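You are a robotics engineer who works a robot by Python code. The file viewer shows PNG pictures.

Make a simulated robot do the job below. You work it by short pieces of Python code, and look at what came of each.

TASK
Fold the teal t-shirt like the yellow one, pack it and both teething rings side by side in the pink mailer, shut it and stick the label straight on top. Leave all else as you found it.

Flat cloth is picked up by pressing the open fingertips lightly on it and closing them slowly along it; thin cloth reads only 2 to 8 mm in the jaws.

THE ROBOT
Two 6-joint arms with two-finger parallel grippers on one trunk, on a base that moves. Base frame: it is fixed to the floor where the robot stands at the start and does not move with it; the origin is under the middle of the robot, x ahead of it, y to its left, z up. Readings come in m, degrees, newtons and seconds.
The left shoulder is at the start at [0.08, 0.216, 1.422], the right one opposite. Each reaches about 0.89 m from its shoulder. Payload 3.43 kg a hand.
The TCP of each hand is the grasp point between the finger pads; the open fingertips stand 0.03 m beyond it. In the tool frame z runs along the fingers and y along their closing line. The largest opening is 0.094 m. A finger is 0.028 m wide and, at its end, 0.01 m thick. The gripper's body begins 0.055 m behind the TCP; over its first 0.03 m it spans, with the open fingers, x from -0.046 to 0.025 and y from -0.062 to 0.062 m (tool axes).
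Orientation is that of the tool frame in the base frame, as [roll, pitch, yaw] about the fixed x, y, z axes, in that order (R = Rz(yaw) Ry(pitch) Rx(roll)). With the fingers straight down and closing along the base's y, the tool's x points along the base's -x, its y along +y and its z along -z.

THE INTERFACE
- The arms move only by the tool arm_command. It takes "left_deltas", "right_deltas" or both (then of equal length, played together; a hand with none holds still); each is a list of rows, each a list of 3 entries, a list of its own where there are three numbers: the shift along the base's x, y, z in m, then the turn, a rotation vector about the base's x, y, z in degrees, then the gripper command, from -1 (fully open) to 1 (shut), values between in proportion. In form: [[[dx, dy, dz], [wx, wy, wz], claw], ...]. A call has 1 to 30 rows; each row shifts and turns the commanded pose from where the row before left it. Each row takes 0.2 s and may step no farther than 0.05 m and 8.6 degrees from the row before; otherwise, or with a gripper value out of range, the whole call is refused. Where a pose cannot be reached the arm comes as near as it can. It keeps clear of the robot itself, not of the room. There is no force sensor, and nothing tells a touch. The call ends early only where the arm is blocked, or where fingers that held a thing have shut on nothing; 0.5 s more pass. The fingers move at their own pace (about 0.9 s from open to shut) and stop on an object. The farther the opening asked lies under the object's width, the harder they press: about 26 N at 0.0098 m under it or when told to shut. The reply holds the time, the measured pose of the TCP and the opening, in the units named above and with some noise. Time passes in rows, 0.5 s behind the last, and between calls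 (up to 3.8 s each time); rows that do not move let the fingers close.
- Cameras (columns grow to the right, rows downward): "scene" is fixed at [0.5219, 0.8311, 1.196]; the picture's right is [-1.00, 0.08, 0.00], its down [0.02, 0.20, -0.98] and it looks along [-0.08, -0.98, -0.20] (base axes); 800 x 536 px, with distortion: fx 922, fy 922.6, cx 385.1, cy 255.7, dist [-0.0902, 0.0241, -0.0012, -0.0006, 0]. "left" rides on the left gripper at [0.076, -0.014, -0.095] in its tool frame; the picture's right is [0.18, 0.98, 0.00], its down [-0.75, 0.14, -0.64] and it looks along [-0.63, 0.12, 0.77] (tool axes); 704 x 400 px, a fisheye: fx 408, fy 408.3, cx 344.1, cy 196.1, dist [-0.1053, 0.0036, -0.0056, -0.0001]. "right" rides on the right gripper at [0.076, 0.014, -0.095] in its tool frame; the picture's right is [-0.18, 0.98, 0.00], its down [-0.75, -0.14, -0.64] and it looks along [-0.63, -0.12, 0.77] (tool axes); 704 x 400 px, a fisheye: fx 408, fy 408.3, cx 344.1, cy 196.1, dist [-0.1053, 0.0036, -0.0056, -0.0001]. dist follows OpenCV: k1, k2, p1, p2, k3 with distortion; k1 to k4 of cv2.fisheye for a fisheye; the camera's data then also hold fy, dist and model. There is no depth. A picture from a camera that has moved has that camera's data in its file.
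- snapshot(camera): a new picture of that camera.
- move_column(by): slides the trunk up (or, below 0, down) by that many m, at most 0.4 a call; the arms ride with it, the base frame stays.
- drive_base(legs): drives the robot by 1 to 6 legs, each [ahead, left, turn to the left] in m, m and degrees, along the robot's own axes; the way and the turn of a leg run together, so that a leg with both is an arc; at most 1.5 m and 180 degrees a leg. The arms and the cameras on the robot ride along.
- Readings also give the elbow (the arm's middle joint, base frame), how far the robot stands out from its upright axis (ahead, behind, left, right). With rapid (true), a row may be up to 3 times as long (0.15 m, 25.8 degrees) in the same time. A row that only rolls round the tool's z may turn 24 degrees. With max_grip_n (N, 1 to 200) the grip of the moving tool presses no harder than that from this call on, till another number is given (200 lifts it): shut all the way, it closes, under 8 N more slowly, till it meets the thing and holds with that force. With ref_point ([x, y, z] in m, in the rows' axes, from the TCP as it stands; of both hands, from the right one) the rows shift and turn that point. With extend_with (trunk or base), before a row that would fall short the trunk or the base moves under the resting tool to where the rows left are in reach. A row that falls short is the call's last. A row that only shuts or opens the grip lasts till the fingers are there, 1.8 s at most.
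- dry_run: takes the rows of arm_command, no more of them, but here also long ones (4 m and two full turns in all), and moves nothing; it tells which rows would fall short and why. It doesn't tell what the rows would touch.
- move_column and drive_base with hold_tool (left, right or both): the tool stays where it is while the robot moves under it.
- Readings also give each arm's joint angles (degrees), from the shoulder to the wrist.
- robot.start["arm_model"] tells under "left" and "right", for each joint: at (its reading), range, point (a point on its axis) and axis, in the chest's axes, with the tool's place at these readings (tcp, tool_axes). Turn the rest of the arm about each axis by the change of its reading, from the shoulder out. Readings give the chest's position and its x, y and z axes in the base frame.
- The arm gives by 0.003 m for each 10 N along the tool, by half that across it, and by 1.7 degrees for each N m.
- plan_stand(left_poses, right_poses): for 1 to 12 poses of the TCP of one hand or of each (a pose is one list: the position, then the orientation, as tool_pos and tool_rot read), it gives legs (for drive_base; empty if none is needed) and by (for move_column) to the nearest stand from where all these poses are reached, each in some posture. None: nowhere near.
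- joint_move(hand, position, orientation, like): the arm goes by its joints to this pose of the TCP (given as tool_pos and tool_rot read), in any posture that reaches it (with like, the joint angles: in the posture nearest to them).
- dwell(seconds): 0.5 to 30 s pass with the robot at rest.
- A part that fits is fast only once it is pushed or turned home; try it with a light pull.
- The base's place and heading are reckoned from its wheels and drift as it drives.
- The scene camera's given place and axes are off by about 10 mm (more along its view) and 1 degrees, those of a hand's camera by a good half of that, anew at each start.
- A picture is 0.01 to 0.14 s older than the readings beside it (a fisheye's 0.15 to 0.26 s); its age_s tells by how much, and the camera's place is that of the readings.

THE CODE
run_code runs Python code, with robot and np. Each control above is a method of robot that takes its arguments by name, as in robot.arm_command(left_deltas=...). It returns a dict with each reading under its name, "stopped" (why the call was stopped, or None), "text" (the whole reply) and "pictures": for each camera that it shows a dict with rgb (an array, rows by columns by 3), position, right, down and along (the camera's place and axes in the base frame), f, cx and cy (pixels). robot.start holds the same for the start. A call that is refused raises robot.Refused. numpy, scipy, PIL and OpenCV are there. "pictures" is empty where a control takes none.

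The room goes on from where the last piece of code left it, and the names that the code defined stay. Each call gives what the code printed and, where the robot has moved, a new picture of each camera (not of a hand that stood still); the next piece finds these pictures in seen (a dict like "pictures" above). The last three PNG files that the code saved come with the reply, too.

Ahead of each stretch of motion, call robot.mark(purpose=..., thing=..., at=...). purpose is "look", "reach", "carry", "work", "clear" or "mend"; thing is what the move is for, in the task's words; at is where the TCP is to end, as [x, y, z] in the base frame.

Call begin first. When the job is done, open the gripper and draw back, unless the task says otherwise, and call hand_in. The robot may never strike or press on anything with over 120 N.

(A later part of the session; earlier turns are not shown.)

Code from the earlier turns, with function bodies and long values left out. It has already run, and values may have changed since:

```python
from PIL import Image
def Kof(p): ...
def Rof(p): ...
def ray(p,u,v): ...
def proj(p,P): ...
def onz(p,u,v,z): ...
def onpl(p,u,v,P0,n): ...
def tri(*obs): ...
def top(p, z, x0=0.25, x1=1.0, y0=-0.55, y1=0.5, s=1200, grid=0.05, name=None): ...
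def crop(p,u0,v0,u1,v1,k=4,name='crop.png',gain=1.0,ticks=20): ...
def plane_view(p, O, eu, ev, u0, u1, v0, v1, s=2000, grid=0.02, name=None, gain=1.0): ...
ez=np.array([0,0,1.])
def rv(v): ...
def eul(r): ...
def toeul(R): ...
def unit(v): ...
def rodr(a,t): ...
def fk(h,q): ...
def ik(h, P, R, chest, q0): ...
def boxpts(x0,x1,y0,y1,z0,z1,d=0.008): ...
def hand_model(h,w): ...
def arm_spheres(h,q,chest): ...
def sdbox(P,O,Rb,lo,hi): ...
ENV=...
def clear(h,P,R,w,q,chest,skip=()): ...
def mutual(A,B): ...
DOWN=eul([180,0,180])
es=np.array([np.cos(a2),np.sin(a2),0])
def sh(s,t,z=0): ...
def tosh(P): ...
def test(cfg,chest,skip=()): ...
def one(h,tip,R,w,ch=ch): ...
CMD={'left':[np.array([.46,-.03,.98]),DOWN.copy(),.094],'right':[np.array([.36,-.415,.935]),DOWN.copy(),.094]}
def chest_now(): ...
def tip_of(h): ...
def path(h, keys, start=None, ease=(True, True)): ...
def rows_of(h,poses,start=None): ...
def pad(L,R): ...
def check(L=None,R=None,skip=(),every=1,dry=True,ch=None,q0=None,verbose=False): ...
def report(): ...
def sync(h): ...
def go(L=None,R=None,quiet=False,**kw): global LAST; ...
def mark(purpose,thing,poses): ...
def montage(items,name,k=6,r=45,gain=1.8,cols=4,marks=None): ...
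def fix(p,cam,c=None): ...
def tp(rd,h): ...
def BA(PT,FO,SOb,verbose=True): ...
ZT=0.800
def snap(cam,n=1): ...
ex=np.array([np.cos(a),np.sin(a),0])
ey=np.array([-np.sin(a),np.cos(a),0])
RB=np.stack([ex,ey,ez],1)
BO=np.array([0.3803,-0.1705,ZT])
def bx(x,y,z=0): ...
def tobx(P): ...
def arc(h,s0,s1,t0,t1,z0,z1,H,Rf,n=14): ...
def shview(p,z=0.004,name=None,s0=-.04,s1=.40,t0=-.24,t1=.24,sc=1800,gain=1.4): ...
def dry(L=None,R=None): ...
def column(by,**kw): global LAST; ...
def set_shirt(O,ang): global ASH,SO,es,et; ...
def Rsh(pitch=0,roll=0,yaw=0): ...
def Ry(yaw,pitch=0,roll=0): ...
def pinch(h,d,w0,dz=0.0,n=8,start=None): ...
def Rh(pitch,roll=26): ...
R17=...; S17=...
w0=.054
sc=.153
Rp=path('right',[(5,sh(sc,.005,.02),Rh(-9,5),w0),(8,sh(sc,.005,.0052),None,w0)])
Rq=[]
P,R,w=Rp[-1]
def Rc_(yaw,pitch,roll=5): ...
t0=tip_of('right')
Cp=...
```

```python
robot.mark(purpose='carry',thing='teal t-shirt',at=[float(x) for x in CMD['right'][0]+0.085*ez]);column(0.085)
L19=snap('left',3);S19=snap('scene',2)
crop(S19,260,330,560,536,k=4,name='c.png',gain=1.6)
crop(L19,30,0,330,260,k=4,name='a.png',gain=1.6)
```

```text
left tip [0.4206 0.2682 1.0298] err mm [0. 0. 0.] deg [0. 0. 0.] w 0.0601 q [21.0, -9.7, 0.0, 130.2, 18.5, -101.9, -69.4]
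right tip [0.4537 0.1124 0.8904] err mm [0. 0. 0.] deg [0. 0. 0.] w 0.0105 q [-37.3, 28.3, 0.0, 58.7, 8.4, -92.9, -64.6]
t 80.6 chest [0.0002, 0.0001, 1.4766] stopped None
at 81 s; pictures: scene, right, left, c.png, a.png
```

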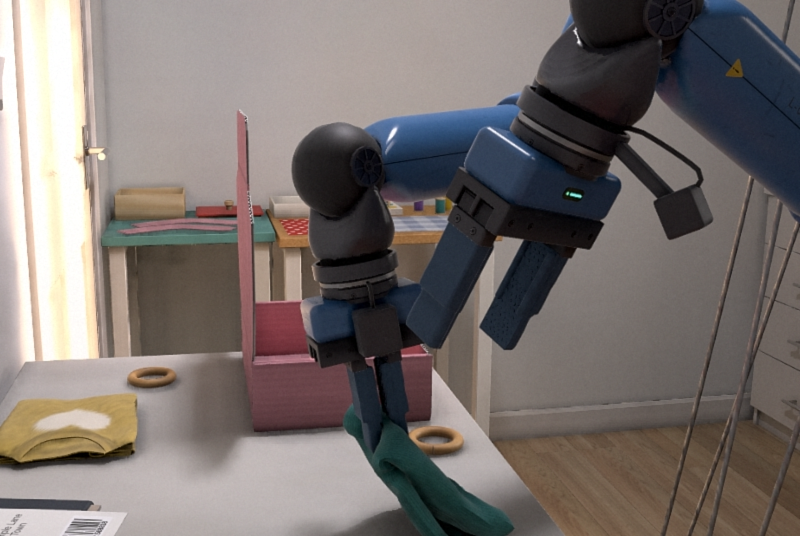

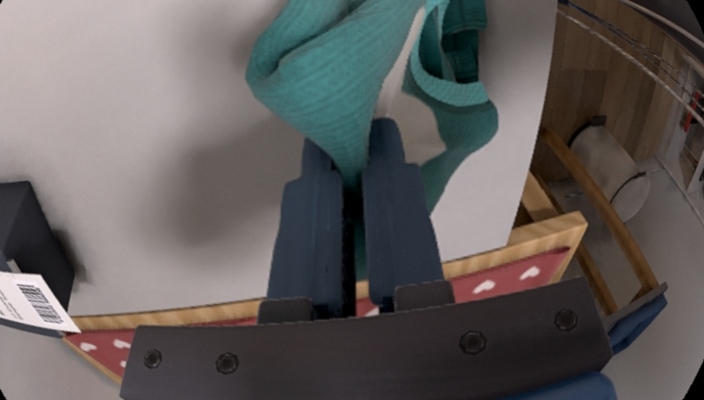

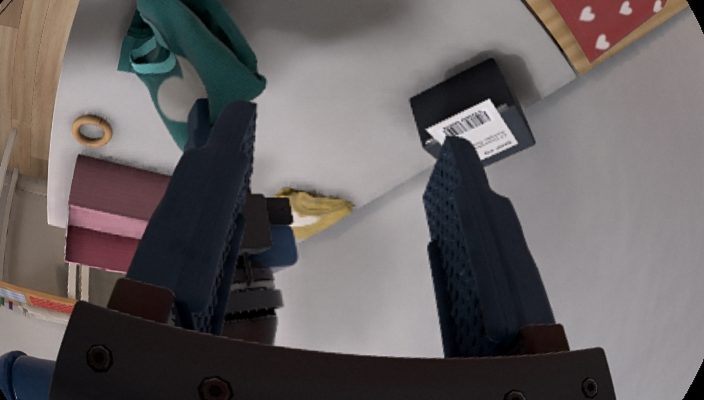

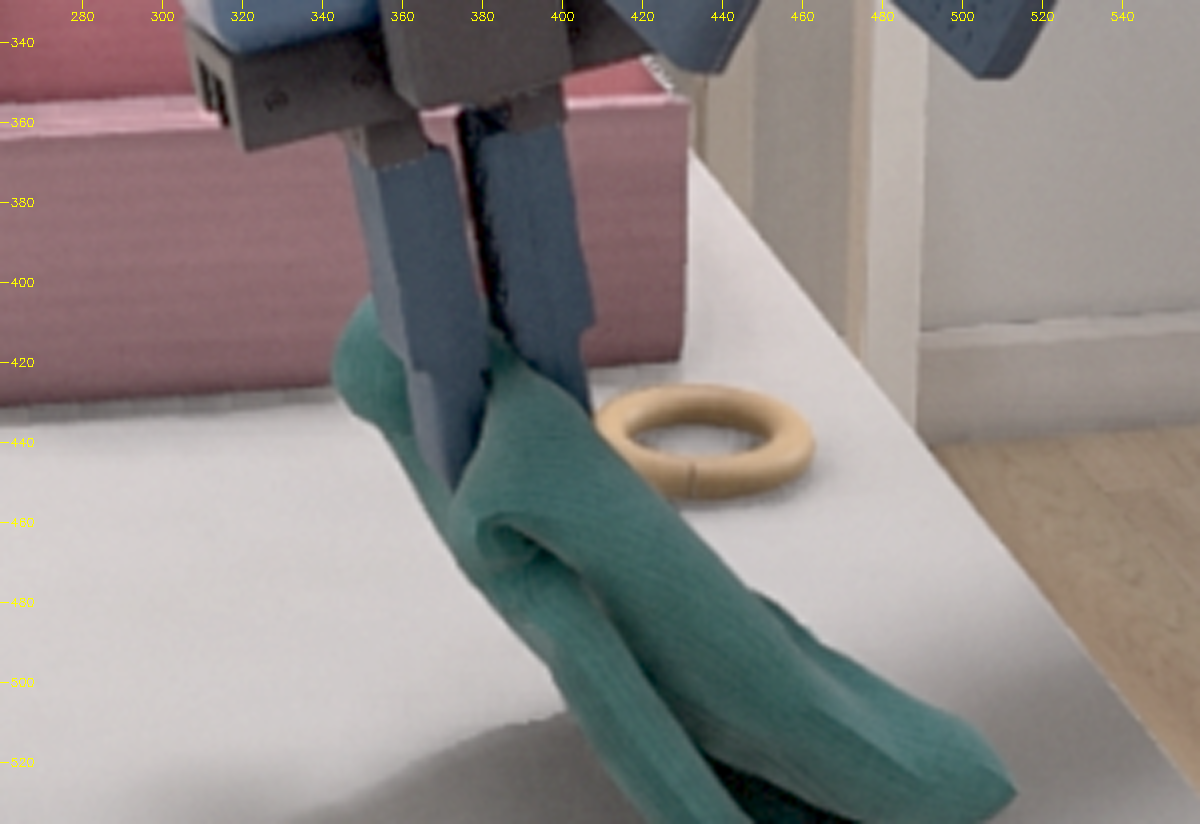

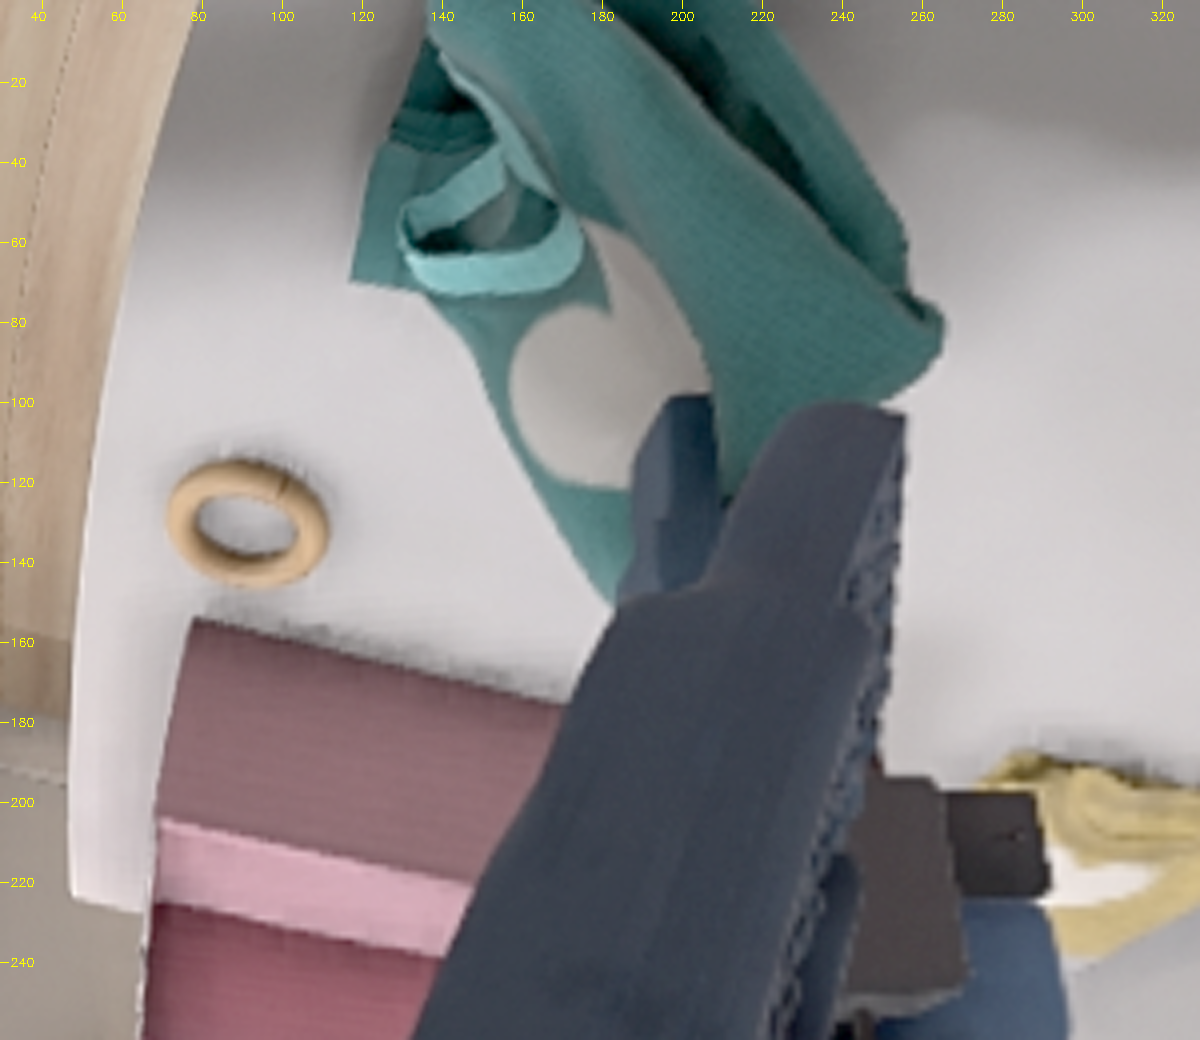

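```python
Cp=path('right',[(5,[.445,.09,.955],Rc_(-18,-13,8),0),(12,[.455,-.03,1.02],Rc_(-64,-20,10),0),(17,bx(.105,-.03,.228),Rc_(-92,-25,7),0),(21,bx(.105,-.115,.205),Rc_(-96,-26,5),0)])
check(None,Cp,dry=False,every=2)
if dry(None,Cp):
    mark('carry','teal t-shirt',Cp);go(None,Cp)
    L20=snap('left',3);S20=snap('scene',2);R20=snap('right',2)
    crop(S20,200,150,500,450,k=4,name='c.png',gain=1.6)
    crop(L20,30,100,330,360,k=4,name='a.png',gain=1.6)
```

```text
right max step 0.037 m 7.4 deg 21 rows
{'left': {'err': (0.0, 20), 'mar': (13, 0), 'clr': (0.266, 'label', 0)}, 'right': {'err': (0.0, 20), 'mar': (-2, 18), 'clr': (0.056, 'lid', 16)}} mutual (0.101, 0) end q {'left': [21.0, -10.0, 0.0, 130.0, 18.0, -102.0, -69.0], 'right': [22.0, 15.0, 0.0, 96.0, 28.0, -116.0, -15.0]}
DRY: right hand would fall short: row 17, 19 (row 17: joint 5 at its end (1 is at the shoulder); short by 0.02 m and 2.0 degrees; no clear posture reaches the last pose from here; it does with the base -0.071 m ahead and 0.071 to the left; it does with the tool turned by [-15.0, -1.0, -1.0] degrees about the base axes; with extend_with the robot looks for a place from which the rows are in reach)
at 81 s; pictures: scene
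```

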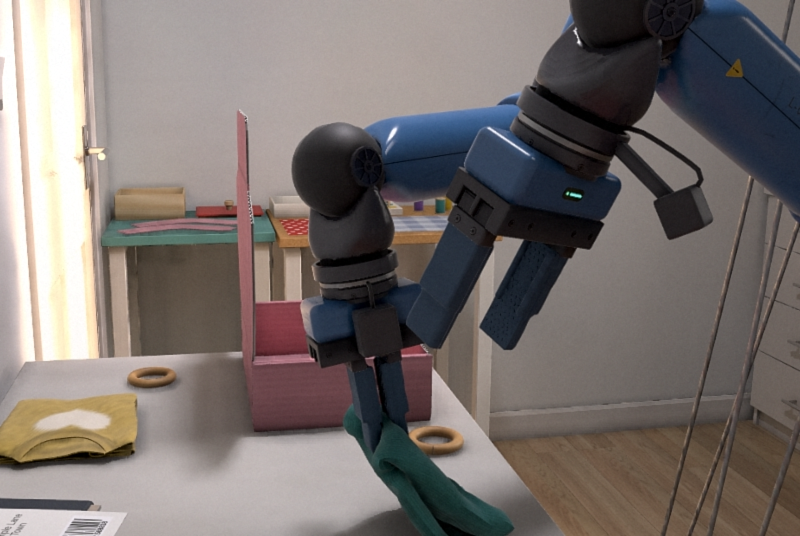

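```python
Cp=path('right',[(5,[.445,.09,.955],Rc_(-18,-13,8),0),(12,[.455,-.03,1.02],Rc_(-64,-18,12),0),(17,bx(.105,-.03,.226),Rc_(-92,-21,12),0),(21,bx(.105,-.115,.20),Rc_(-96,-23,9),0)])
check(None,Cp,dry=False,every=2)
if dry(None,Cp):
    mark('carry','teal t-shirt',Cp);go(None,Cp)
    L20=snap('left',3);S20=snap('scene',2);R20=snap('right',2)
    crop(S20,200,150,500,450,k=4,name='c.png',gain=1.6)
    crop(L20,30,100,330,360,k=4,name='a.png',gain=1.6)
```

```text
right max step 0.036 m 7.5 deg 21 rows
{'left': {'err': (0.0, 20), 'mar': (13, 0), 'clr': (0.266, 'label', 0)}, 'right': {'err': (0.0, 20), 'mar': (3, 10), 'clr': (0.064, 'lid', 14)}} mutual (0.101, 0) end q {'left': [21.0, -10.0, 0.0, 130.0, 18.0, -102.0, -69.0], 'right': [21.0, 12.0, 0.0, 100.0, 27.0, -112.0, -16.0]}
DRY: every row is in reach
left tip [0.4209 0.2683 1.0299] err mm [0.3 0.1 0.1] deg [0. 0. 0.] w 0.0601 q [21.0, -9.7, 0.0, 130.2, 18.5, -101.9, -69.4]
right tip [ 0.4975 -0.273   1.0005] err mm [-0.1 -0.2  0.5] deg [0.1 0.2 0.2] w 0.0099 q [21.2, 12.1, 0.0, 99.8, 26.7, -112.4, -15.7]
t 85.3 chest [0.0002, 0.0001, 1.4766] stopped None
at 86 s; pictures: scene, right, c.png, a.png
```

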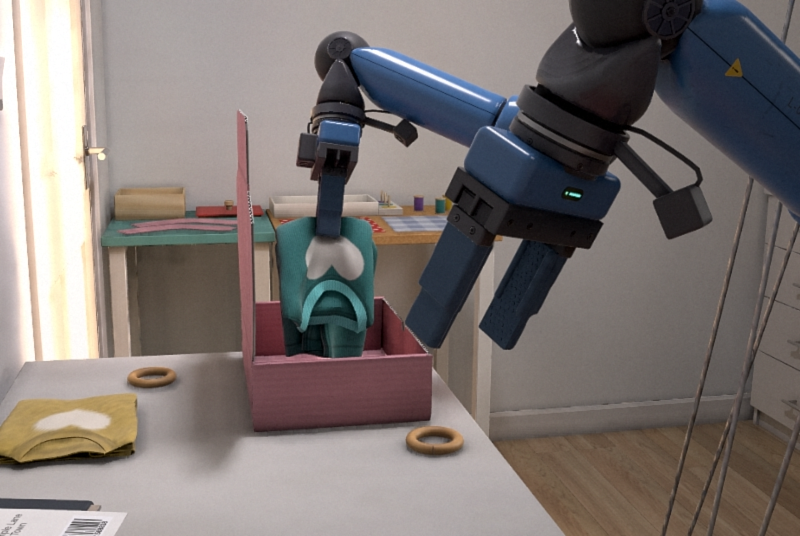

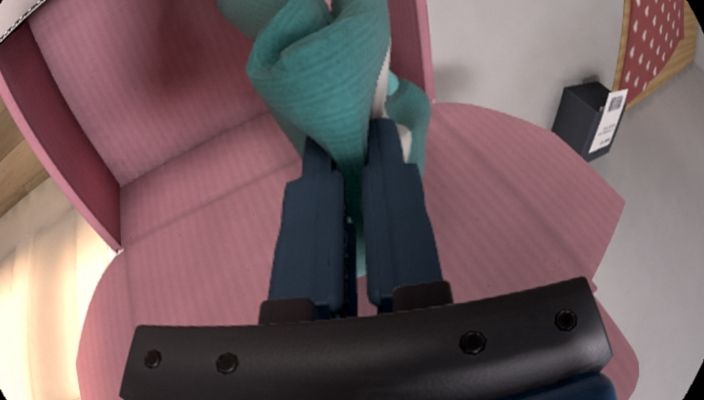

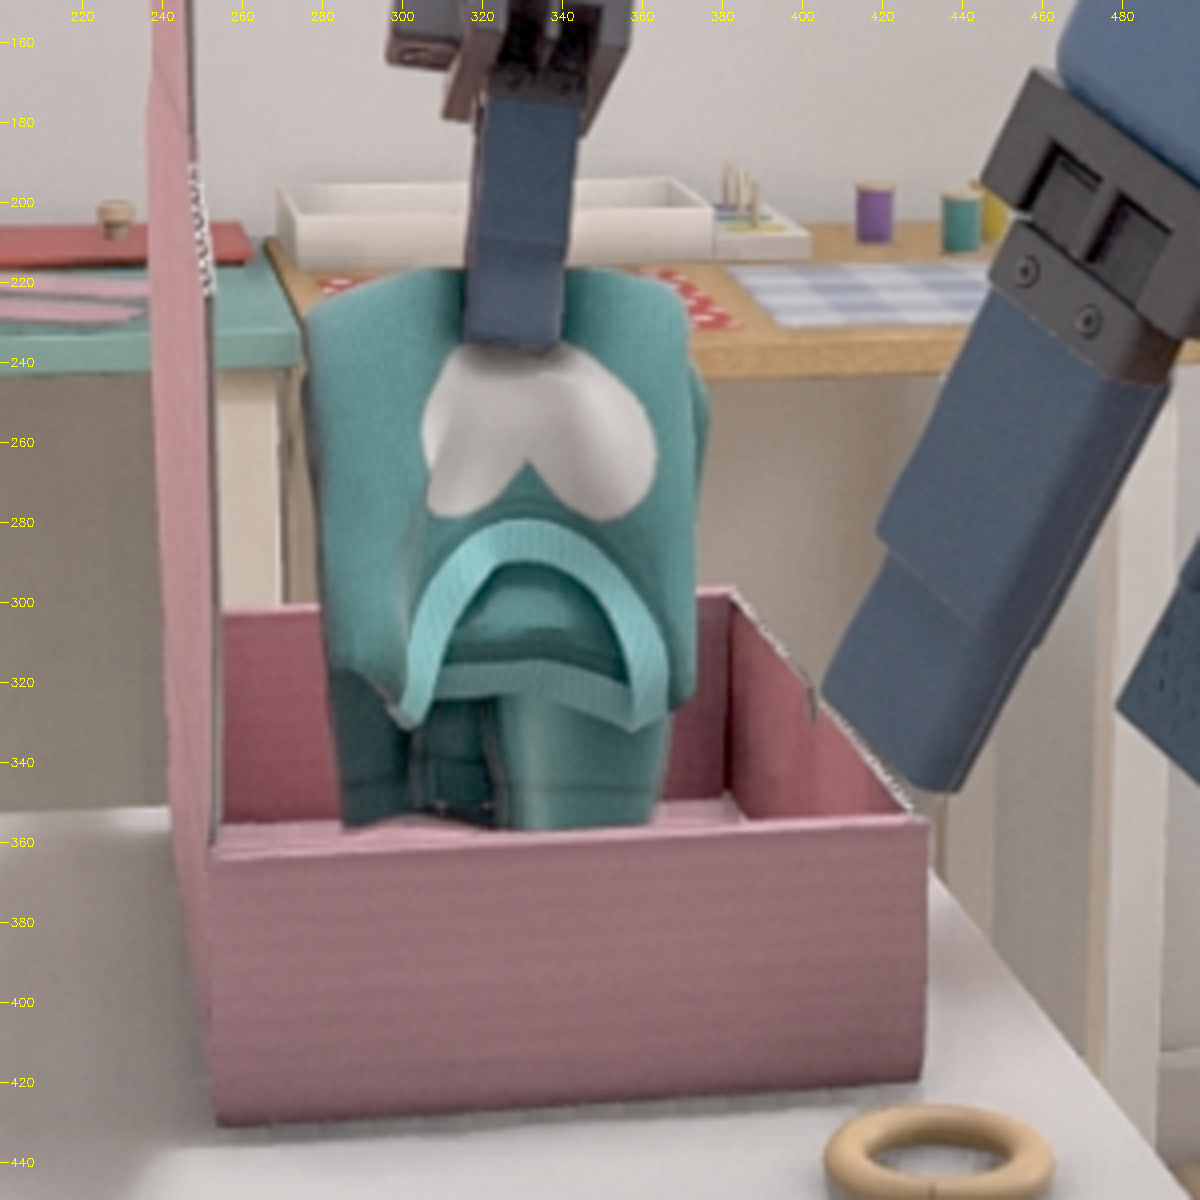

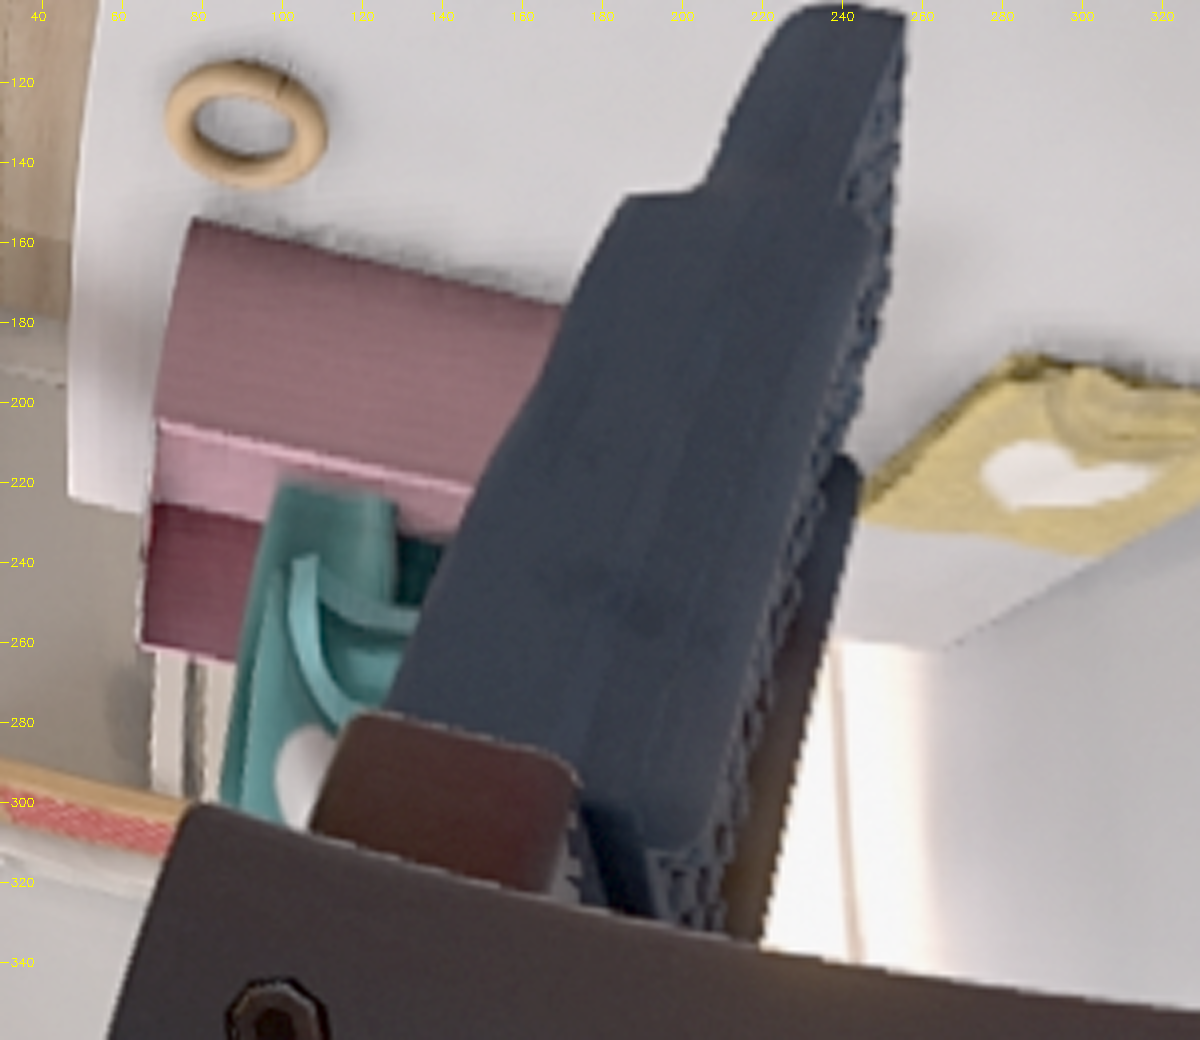

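```python
print('hem front',tri((S20,363,355),(L20,99.5,220)),tobx(tri((S20,363,355),(L20,99.5,220))[0]),'flap edge',tobx(tri((S20,326,356),(L20,128,225))[0]),'neck',tobx(tri((S20,358,332),(L20,104,238))[0]))
print('back-right floor',tobx(onz(R20,121,186,ZT+.003)),'back right top',tobx(onz(R20,119,251,ZT+.078)),'back left top',tobx(onz(R20,432,101,ZT+.078)),'FR top',tobx(onz(R20,0,42,ZT+.078)))
print('tri FR inner top',tobx(tri((S20,383,297),(L20,64.5,261))[0]),'FR floor',tobx(tri((S20,381.5,348.5),(L20,67.5,225))[0]),'FL top',tobx(tri((S20,431,355),(L20,68.5,205))[0]))
plane_view(R20,bx(.201,0),-ey,ez,-0.12,0.4,0,0.38,name='a.png',s=2400)
crop(R20,520,170,704,400,k=5,name='b.png',gain=1.2)
```

```text
hem front (array([ 0.4517, -0.2654,  0.8502]), [0.0016, 0.0016]) [ 0.0602 -0.1024  0.0502] flap edge [ 0.1096 -0.0804  0.0581] neck [ 0.0695 -0.0849  0.0854]
back-right floor [ 0.2005 -0.278   0.003 ] back right top [ 0.205  -0.2846  0.078 ] back left top [ 0.2022 -0.0024  0.078 ] FR top [ 0.0035 -0.2728  0.078 ]
tri FR inner top [ 0.0003 -0.2804  0.0793] FR floor [-0.0007 -0.2936 -0.002 ] FL top [-0.0001  0.0027  0.0807]
at 86 s; pictures: a.png, b.png
```

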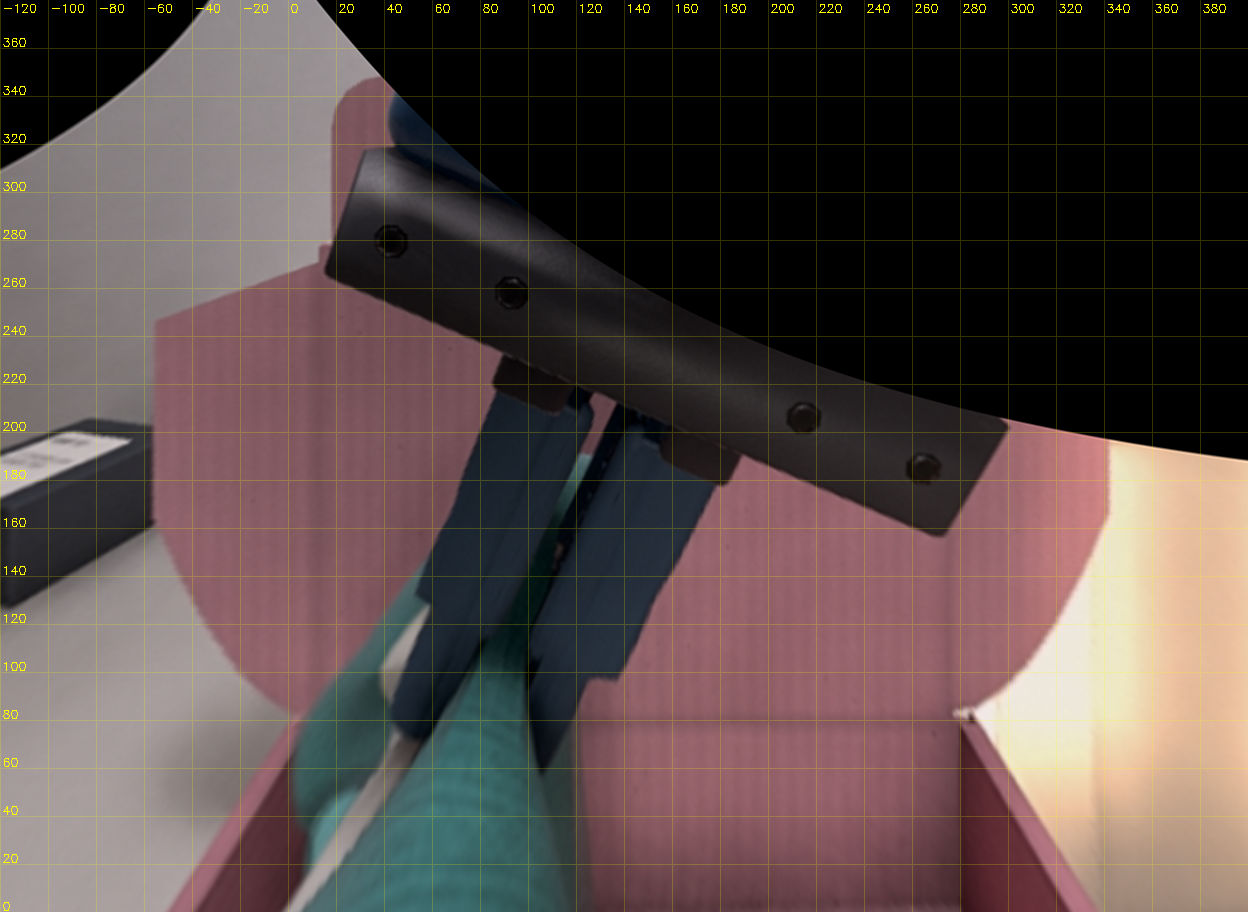

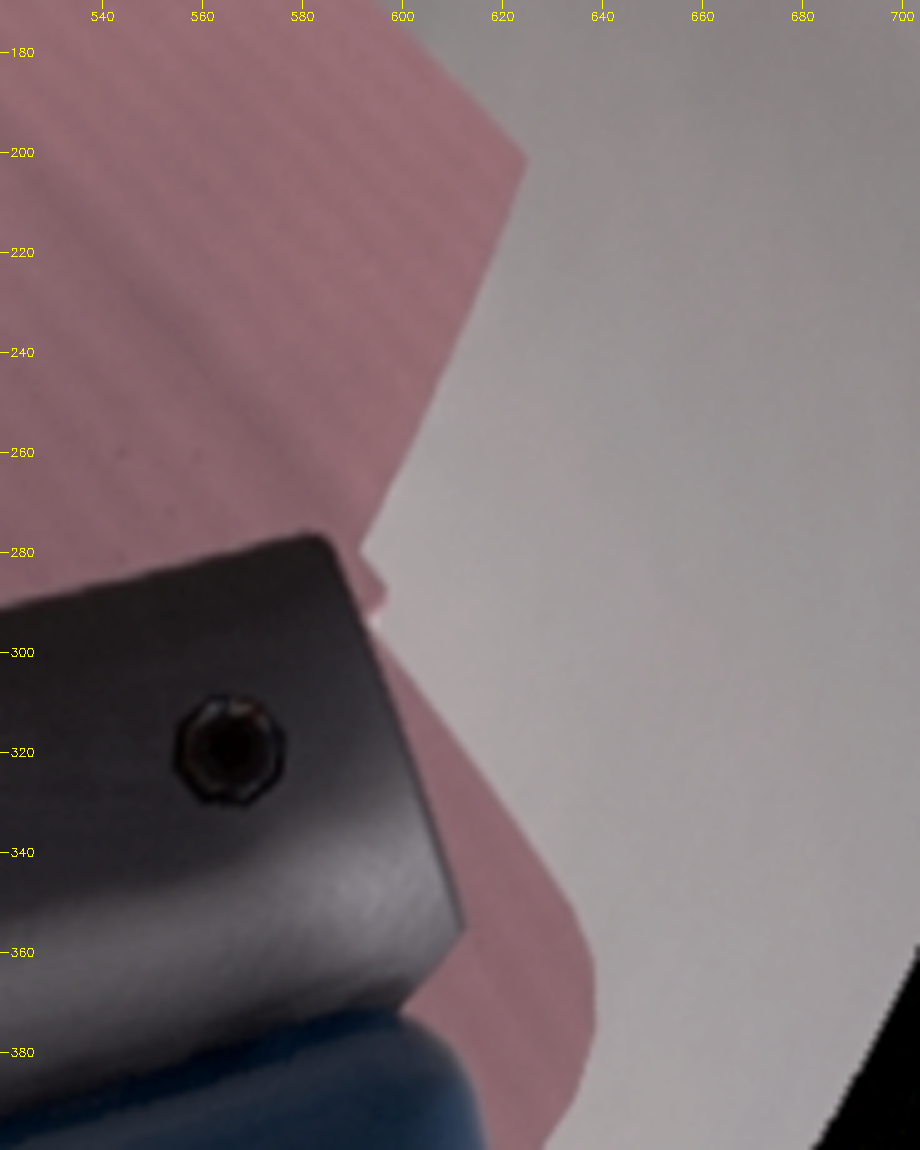

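```python
ENV['wallL']=(BO,RB,[0,-.009,0],[.203,0,.079]);ENV['wallR']=(BO,RB,[0,-.288,0],[.203,-.279,.079]);ENV['wallF']=(BO,RB,[0,-.288,0],[.003,0,.079])
ENV['lid']=(BO,RB,[.2,-.288,0],[.205,0,.279]);ENV['tuck']=(BO,RB,[.2,-.269,.279],[.206,-.018,.349])
for k,(w_,z0,z1) in enumerate(((.02,.085,.27),(.04,.105,.26),(.056,.135,.252))):
    ENV[f'wingL{k}']=(BO,RB,[.2,0,z0],[.205,w_,z1]);ENV[f'wingR{k}']=(BO,RB,[.2,-.287-w_,z0],[.205,-.287,z1])
Cp=path('right',[(4,bx(.106,-.092,.163),Rc_(-96,-30,6),0),(7,bx(.106,-.08,.146),Rc_(-96,-33,5),0),(11,bx(.106,-.125,.115),Rc_(-96,-32,5),0),(15,bx(.106,-.166,.068),Rc_(-96,-26,5),0),(19,bx(.106,-.18,.028),Rc_(-96,-16,5),0),(23,bx(.106,-.162,.018),Rc_(-96,-15,5),0)])
check(None,Cp,dry=False,every=2)
if dry(None,Cp):
    mark('carry','teal t-shirt',Cp);go(None,Cp)
    R21=snap('right',2);S21=snap('scene',2)
def bxview(p,z=.02,name=None,x0=-.03,x1=.24,y0=-.32,y1=.03,sc=3000,gain=1.4):
    return plane_view(p,bx(0,0,z),-ey,ex,-y1,-y0,x0,x1,s=sc,name=name,gain=gain)
bxview(R21,name='a.png');
```

```text
right max step 0.017 m 3.2 deg 23 rows
{'left': {'err': (0.0, 22), 'mar': (13, 0), 'clr': (0.266, 'label', 0)}, 'right': {'err': (0.0, 22), 'mar': (3, 0), 'clr': (0.024, 'wallR', 18)}} mutual (0.327, 0) end q {'left': [21.0, -10.0, 0.0, 130.0, 18.0, -102.0, -69.0], 'right': [22.0, 16.0, 0.0, 63.0, 16.0, -82.0, -30.0]}
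DRY: every row is in reach
left tip [0.4208 0.2685 1.03  ] err mm [0.1 0.2 0.2] deg [ 0.  -0.1  0. ] w 0.0601 q [21.0, -9.7, 0.0, 130.2, 18.5, -101.9, -69.4]
right tip [ 0.5039 -0.3196  0.8191] err mm [ 0.1 -0.4  1. ] deg [0.4 0.2 0. ] w 0.0099 q [22.3, 16.6, 0.0, 62.8, 16.0, -82.7, -30.5]
t 92.3 chest [-0.0, 0.0002, 1.4766] stopped None
at 92 s; pictures: scene, right, a.png
```

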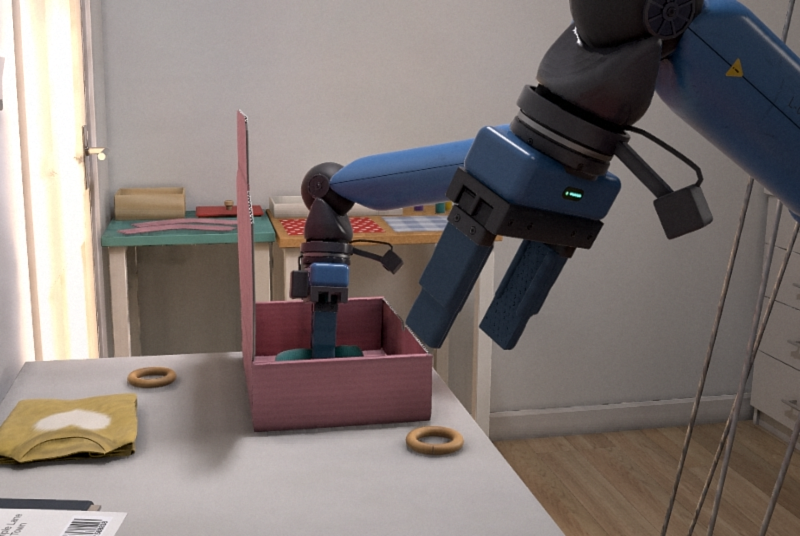

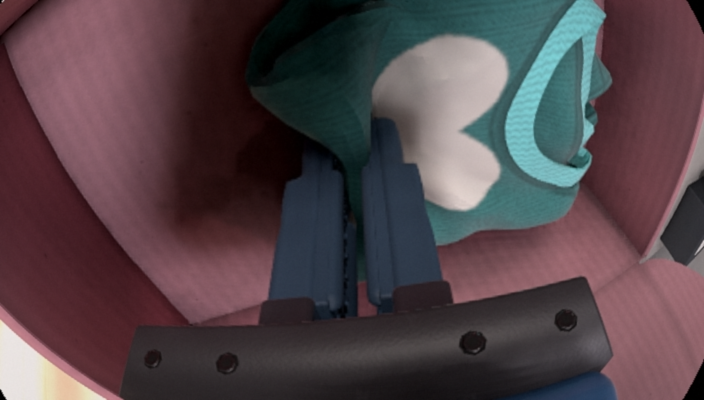

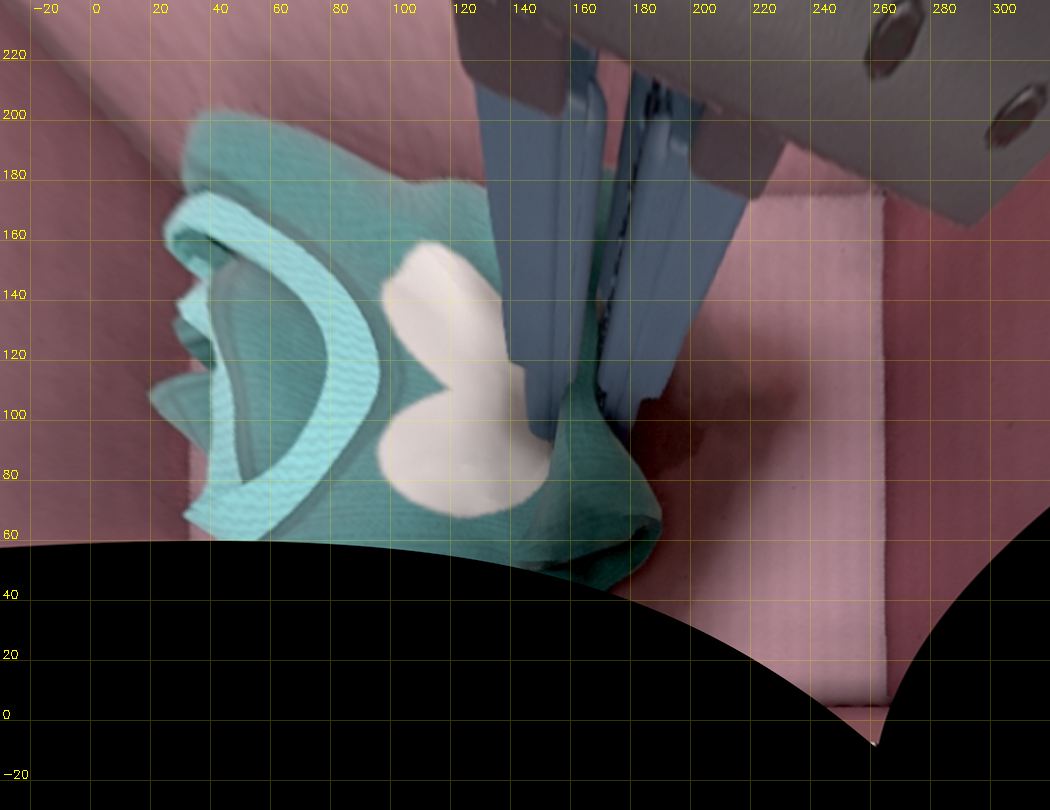

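```python
Rp=path('right',[(2,bx(.106,-.167,.021),Rc_(-96,-12,5),.02),(7,bx(.106,-.186,.026),Rc_(-96,-3,5),.06),(10,bx(.10,-.18,.06),Rc_(-96,0,3),.07),(15,bx(.05,-.12,.125),Rc_(-96,0,0),.085)])
check(None,Rp,dry=False,every=2)
if dry(None,Rp):
    mark('clear','teal t-shirt',Rp);go(None,Rp)
    R22=snap('right',3);S22=snap('scene',2)
    bxview(R22,name='a.png');Image.fromarray(R22['rgb'][::-1,::-1]).resize((1408,800),Image.LANCZOS).save('b.png')
```

```text
right max step 0.025 m 2.0 deg 15 rows
{'left': {'err': (0.0, 14), 'mar': (13, 0), 'clr': (0.266, 'label', 0)}, 'right': {'err': (0.0, 14), 'mar': (11, 14), 'clr': (0.037, 'wallR', 4)}} mutual (0.327, 0) end q {'left': [21.0, -10.0, 0.0, 130.0, 18.0, -102.0, -69.0], 'right': [11.0, 3.0, 0.0, 102.0, 0.0, -104.0, -17.0]}
DRY: every row is in reach
left tip [0.4208 0.2685 1.03  ] err mm [0.1 0.2 0.2] deg [ 0.  -0.1  0. ] w 0.0601 q [21.0, -9.7, 0.0, 130.2, 18.5, -101.9, -69.4]
right tip [ 0.4424 -0.2833  0.9255] err mm [-1.2  0.6  0.5] deg [0.3 0.  0. ] w 0.0848 q [10.8, 2.5, 0.0, 102.2, 0.3, -104.7, -17.1]
t 95.8 chest [-0.0001, 0.0002, 1.4766] stopped None
at 96 s; pictures: scene, right, a.png, b.png
```

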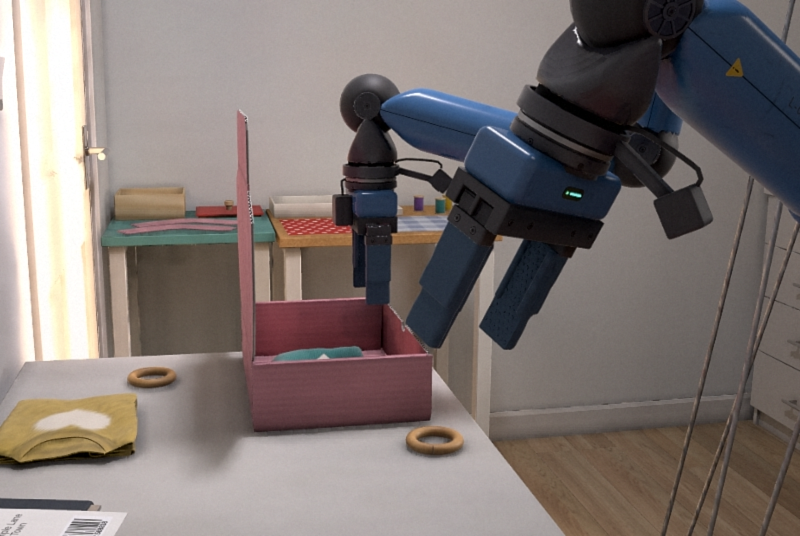

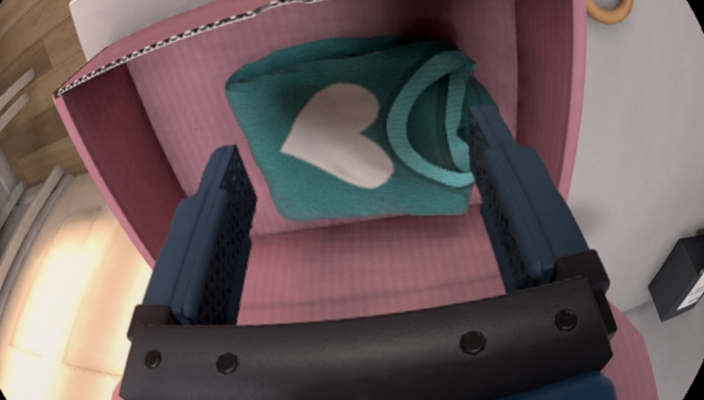

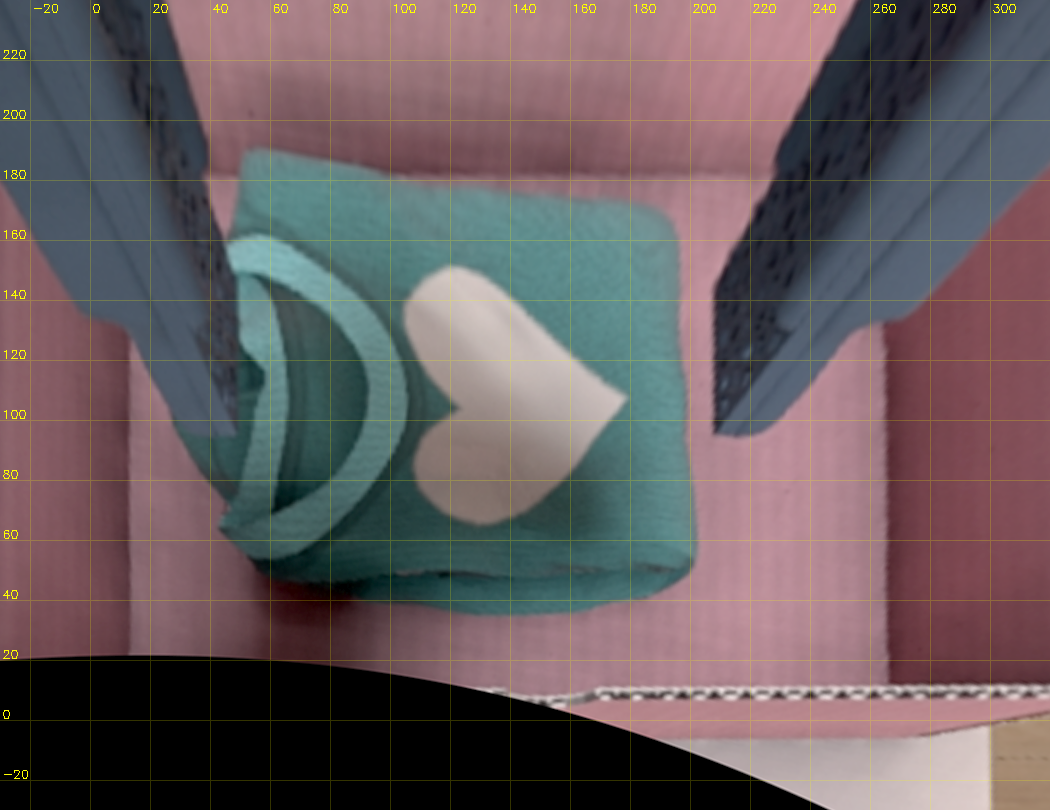

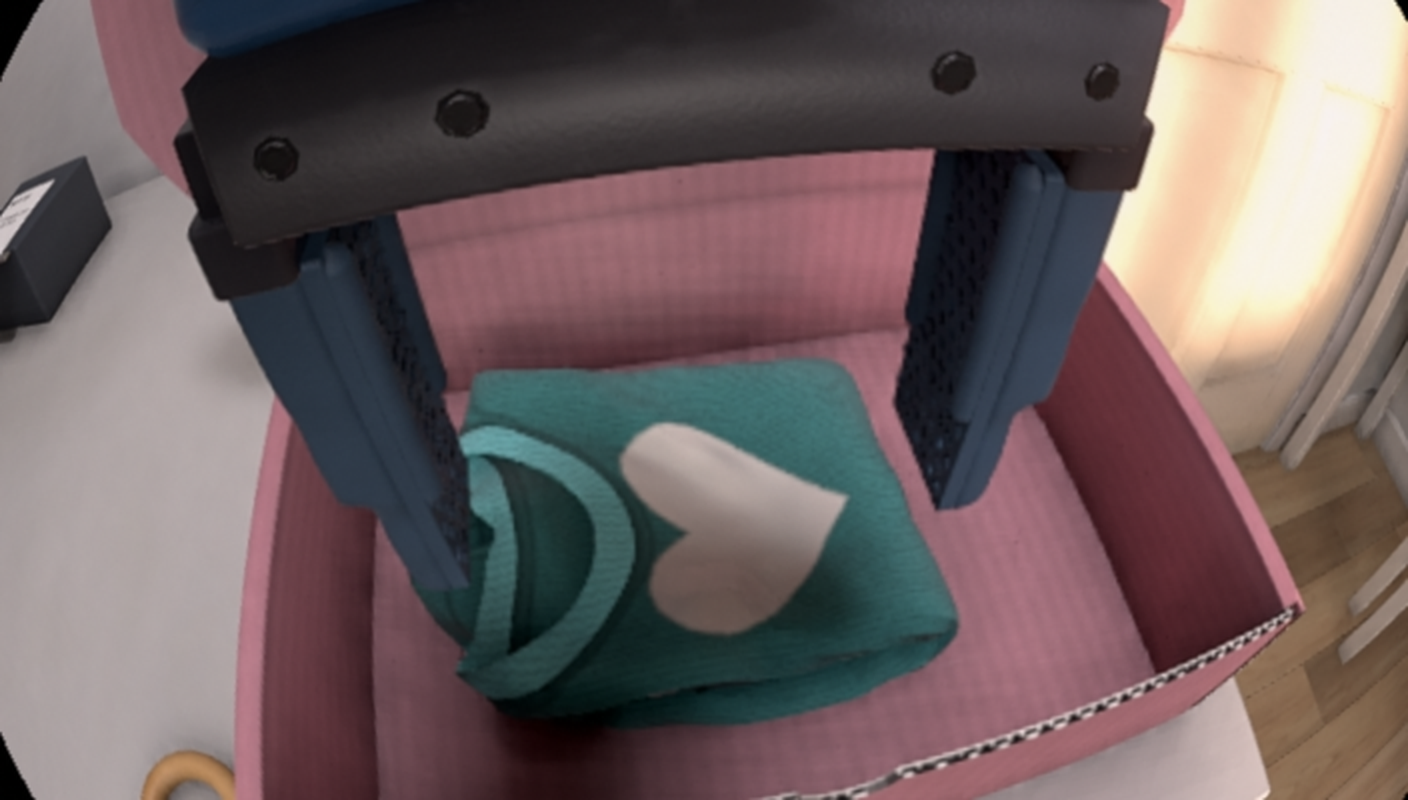

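```python
def Rb(pitch=0,roll=0,yaw=0): return rv([0,0,6.5])@rv([roll,0,0])@rv([0,0,yaw])@rv([0,-pitch,0])@DOWN
Rp=path('right',[(6,bx(.025,-.015,.115),Rb(4,-6),.09)])
check(None,Rp,dry=False,every=2)
if dry(None,Rp):
    mark('reach','teething ring',Rp);go(None,Rp)
    R23=snap('right',5)
    i=crop(R23,100,20,440,260,k=4,name=None,gain=1.9,ticks=0);Image.fromarray(i[::-1,::-1]).save('b.png')
    i=crop(R22,210,10,550,250,k=4,name=None,gain=1.9,ticks=0);Image.fromarray(i[::-1,::-1]).save('a.png')
```

```text
right max step 0.024 m 1.6 deg 6 rows
{'left': {'err': (0.0, 5), 'mar': (13, 0), 'clr': (0.266, 'label', 0)}, 'right': {'err': (0.0, 5), 'mar': (11, 0), 'clr': (0.037, 'wallL', 4)}} mutual (0.319, 4) end q {'left': [21.0, -10.0, 0.0, 130.0, 18.0, -102.0, -69.0], 'right': [-10.0, -7.0, 0.0, 110.0, -6.0, -99.0, 2.0]}
DRY: every row is in reach
left tip [0.4211 0.2683 1.03  ] err mm [0.4 0.  0.2] deg [ 0.  -0.1  0. ] w 0.0601 q [21.0, -9.7, 0.0, 130.2, 18.5, -101.9, -69.4]
right tip [ 0.4064 -0.1828  0.915 ] err mm [-0.4 -0.4  0. ] deg [0.4 0.1 0. ] w 0.0907 q [-9.9, -6.7, 0.0, 109.8, -5.9, -99.5, 2.0]
t 97.6 chest [0.0003, -0.0001, 1.4766] stopped None
at 98 s; pictures: scene, right, b.png, a.png
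```

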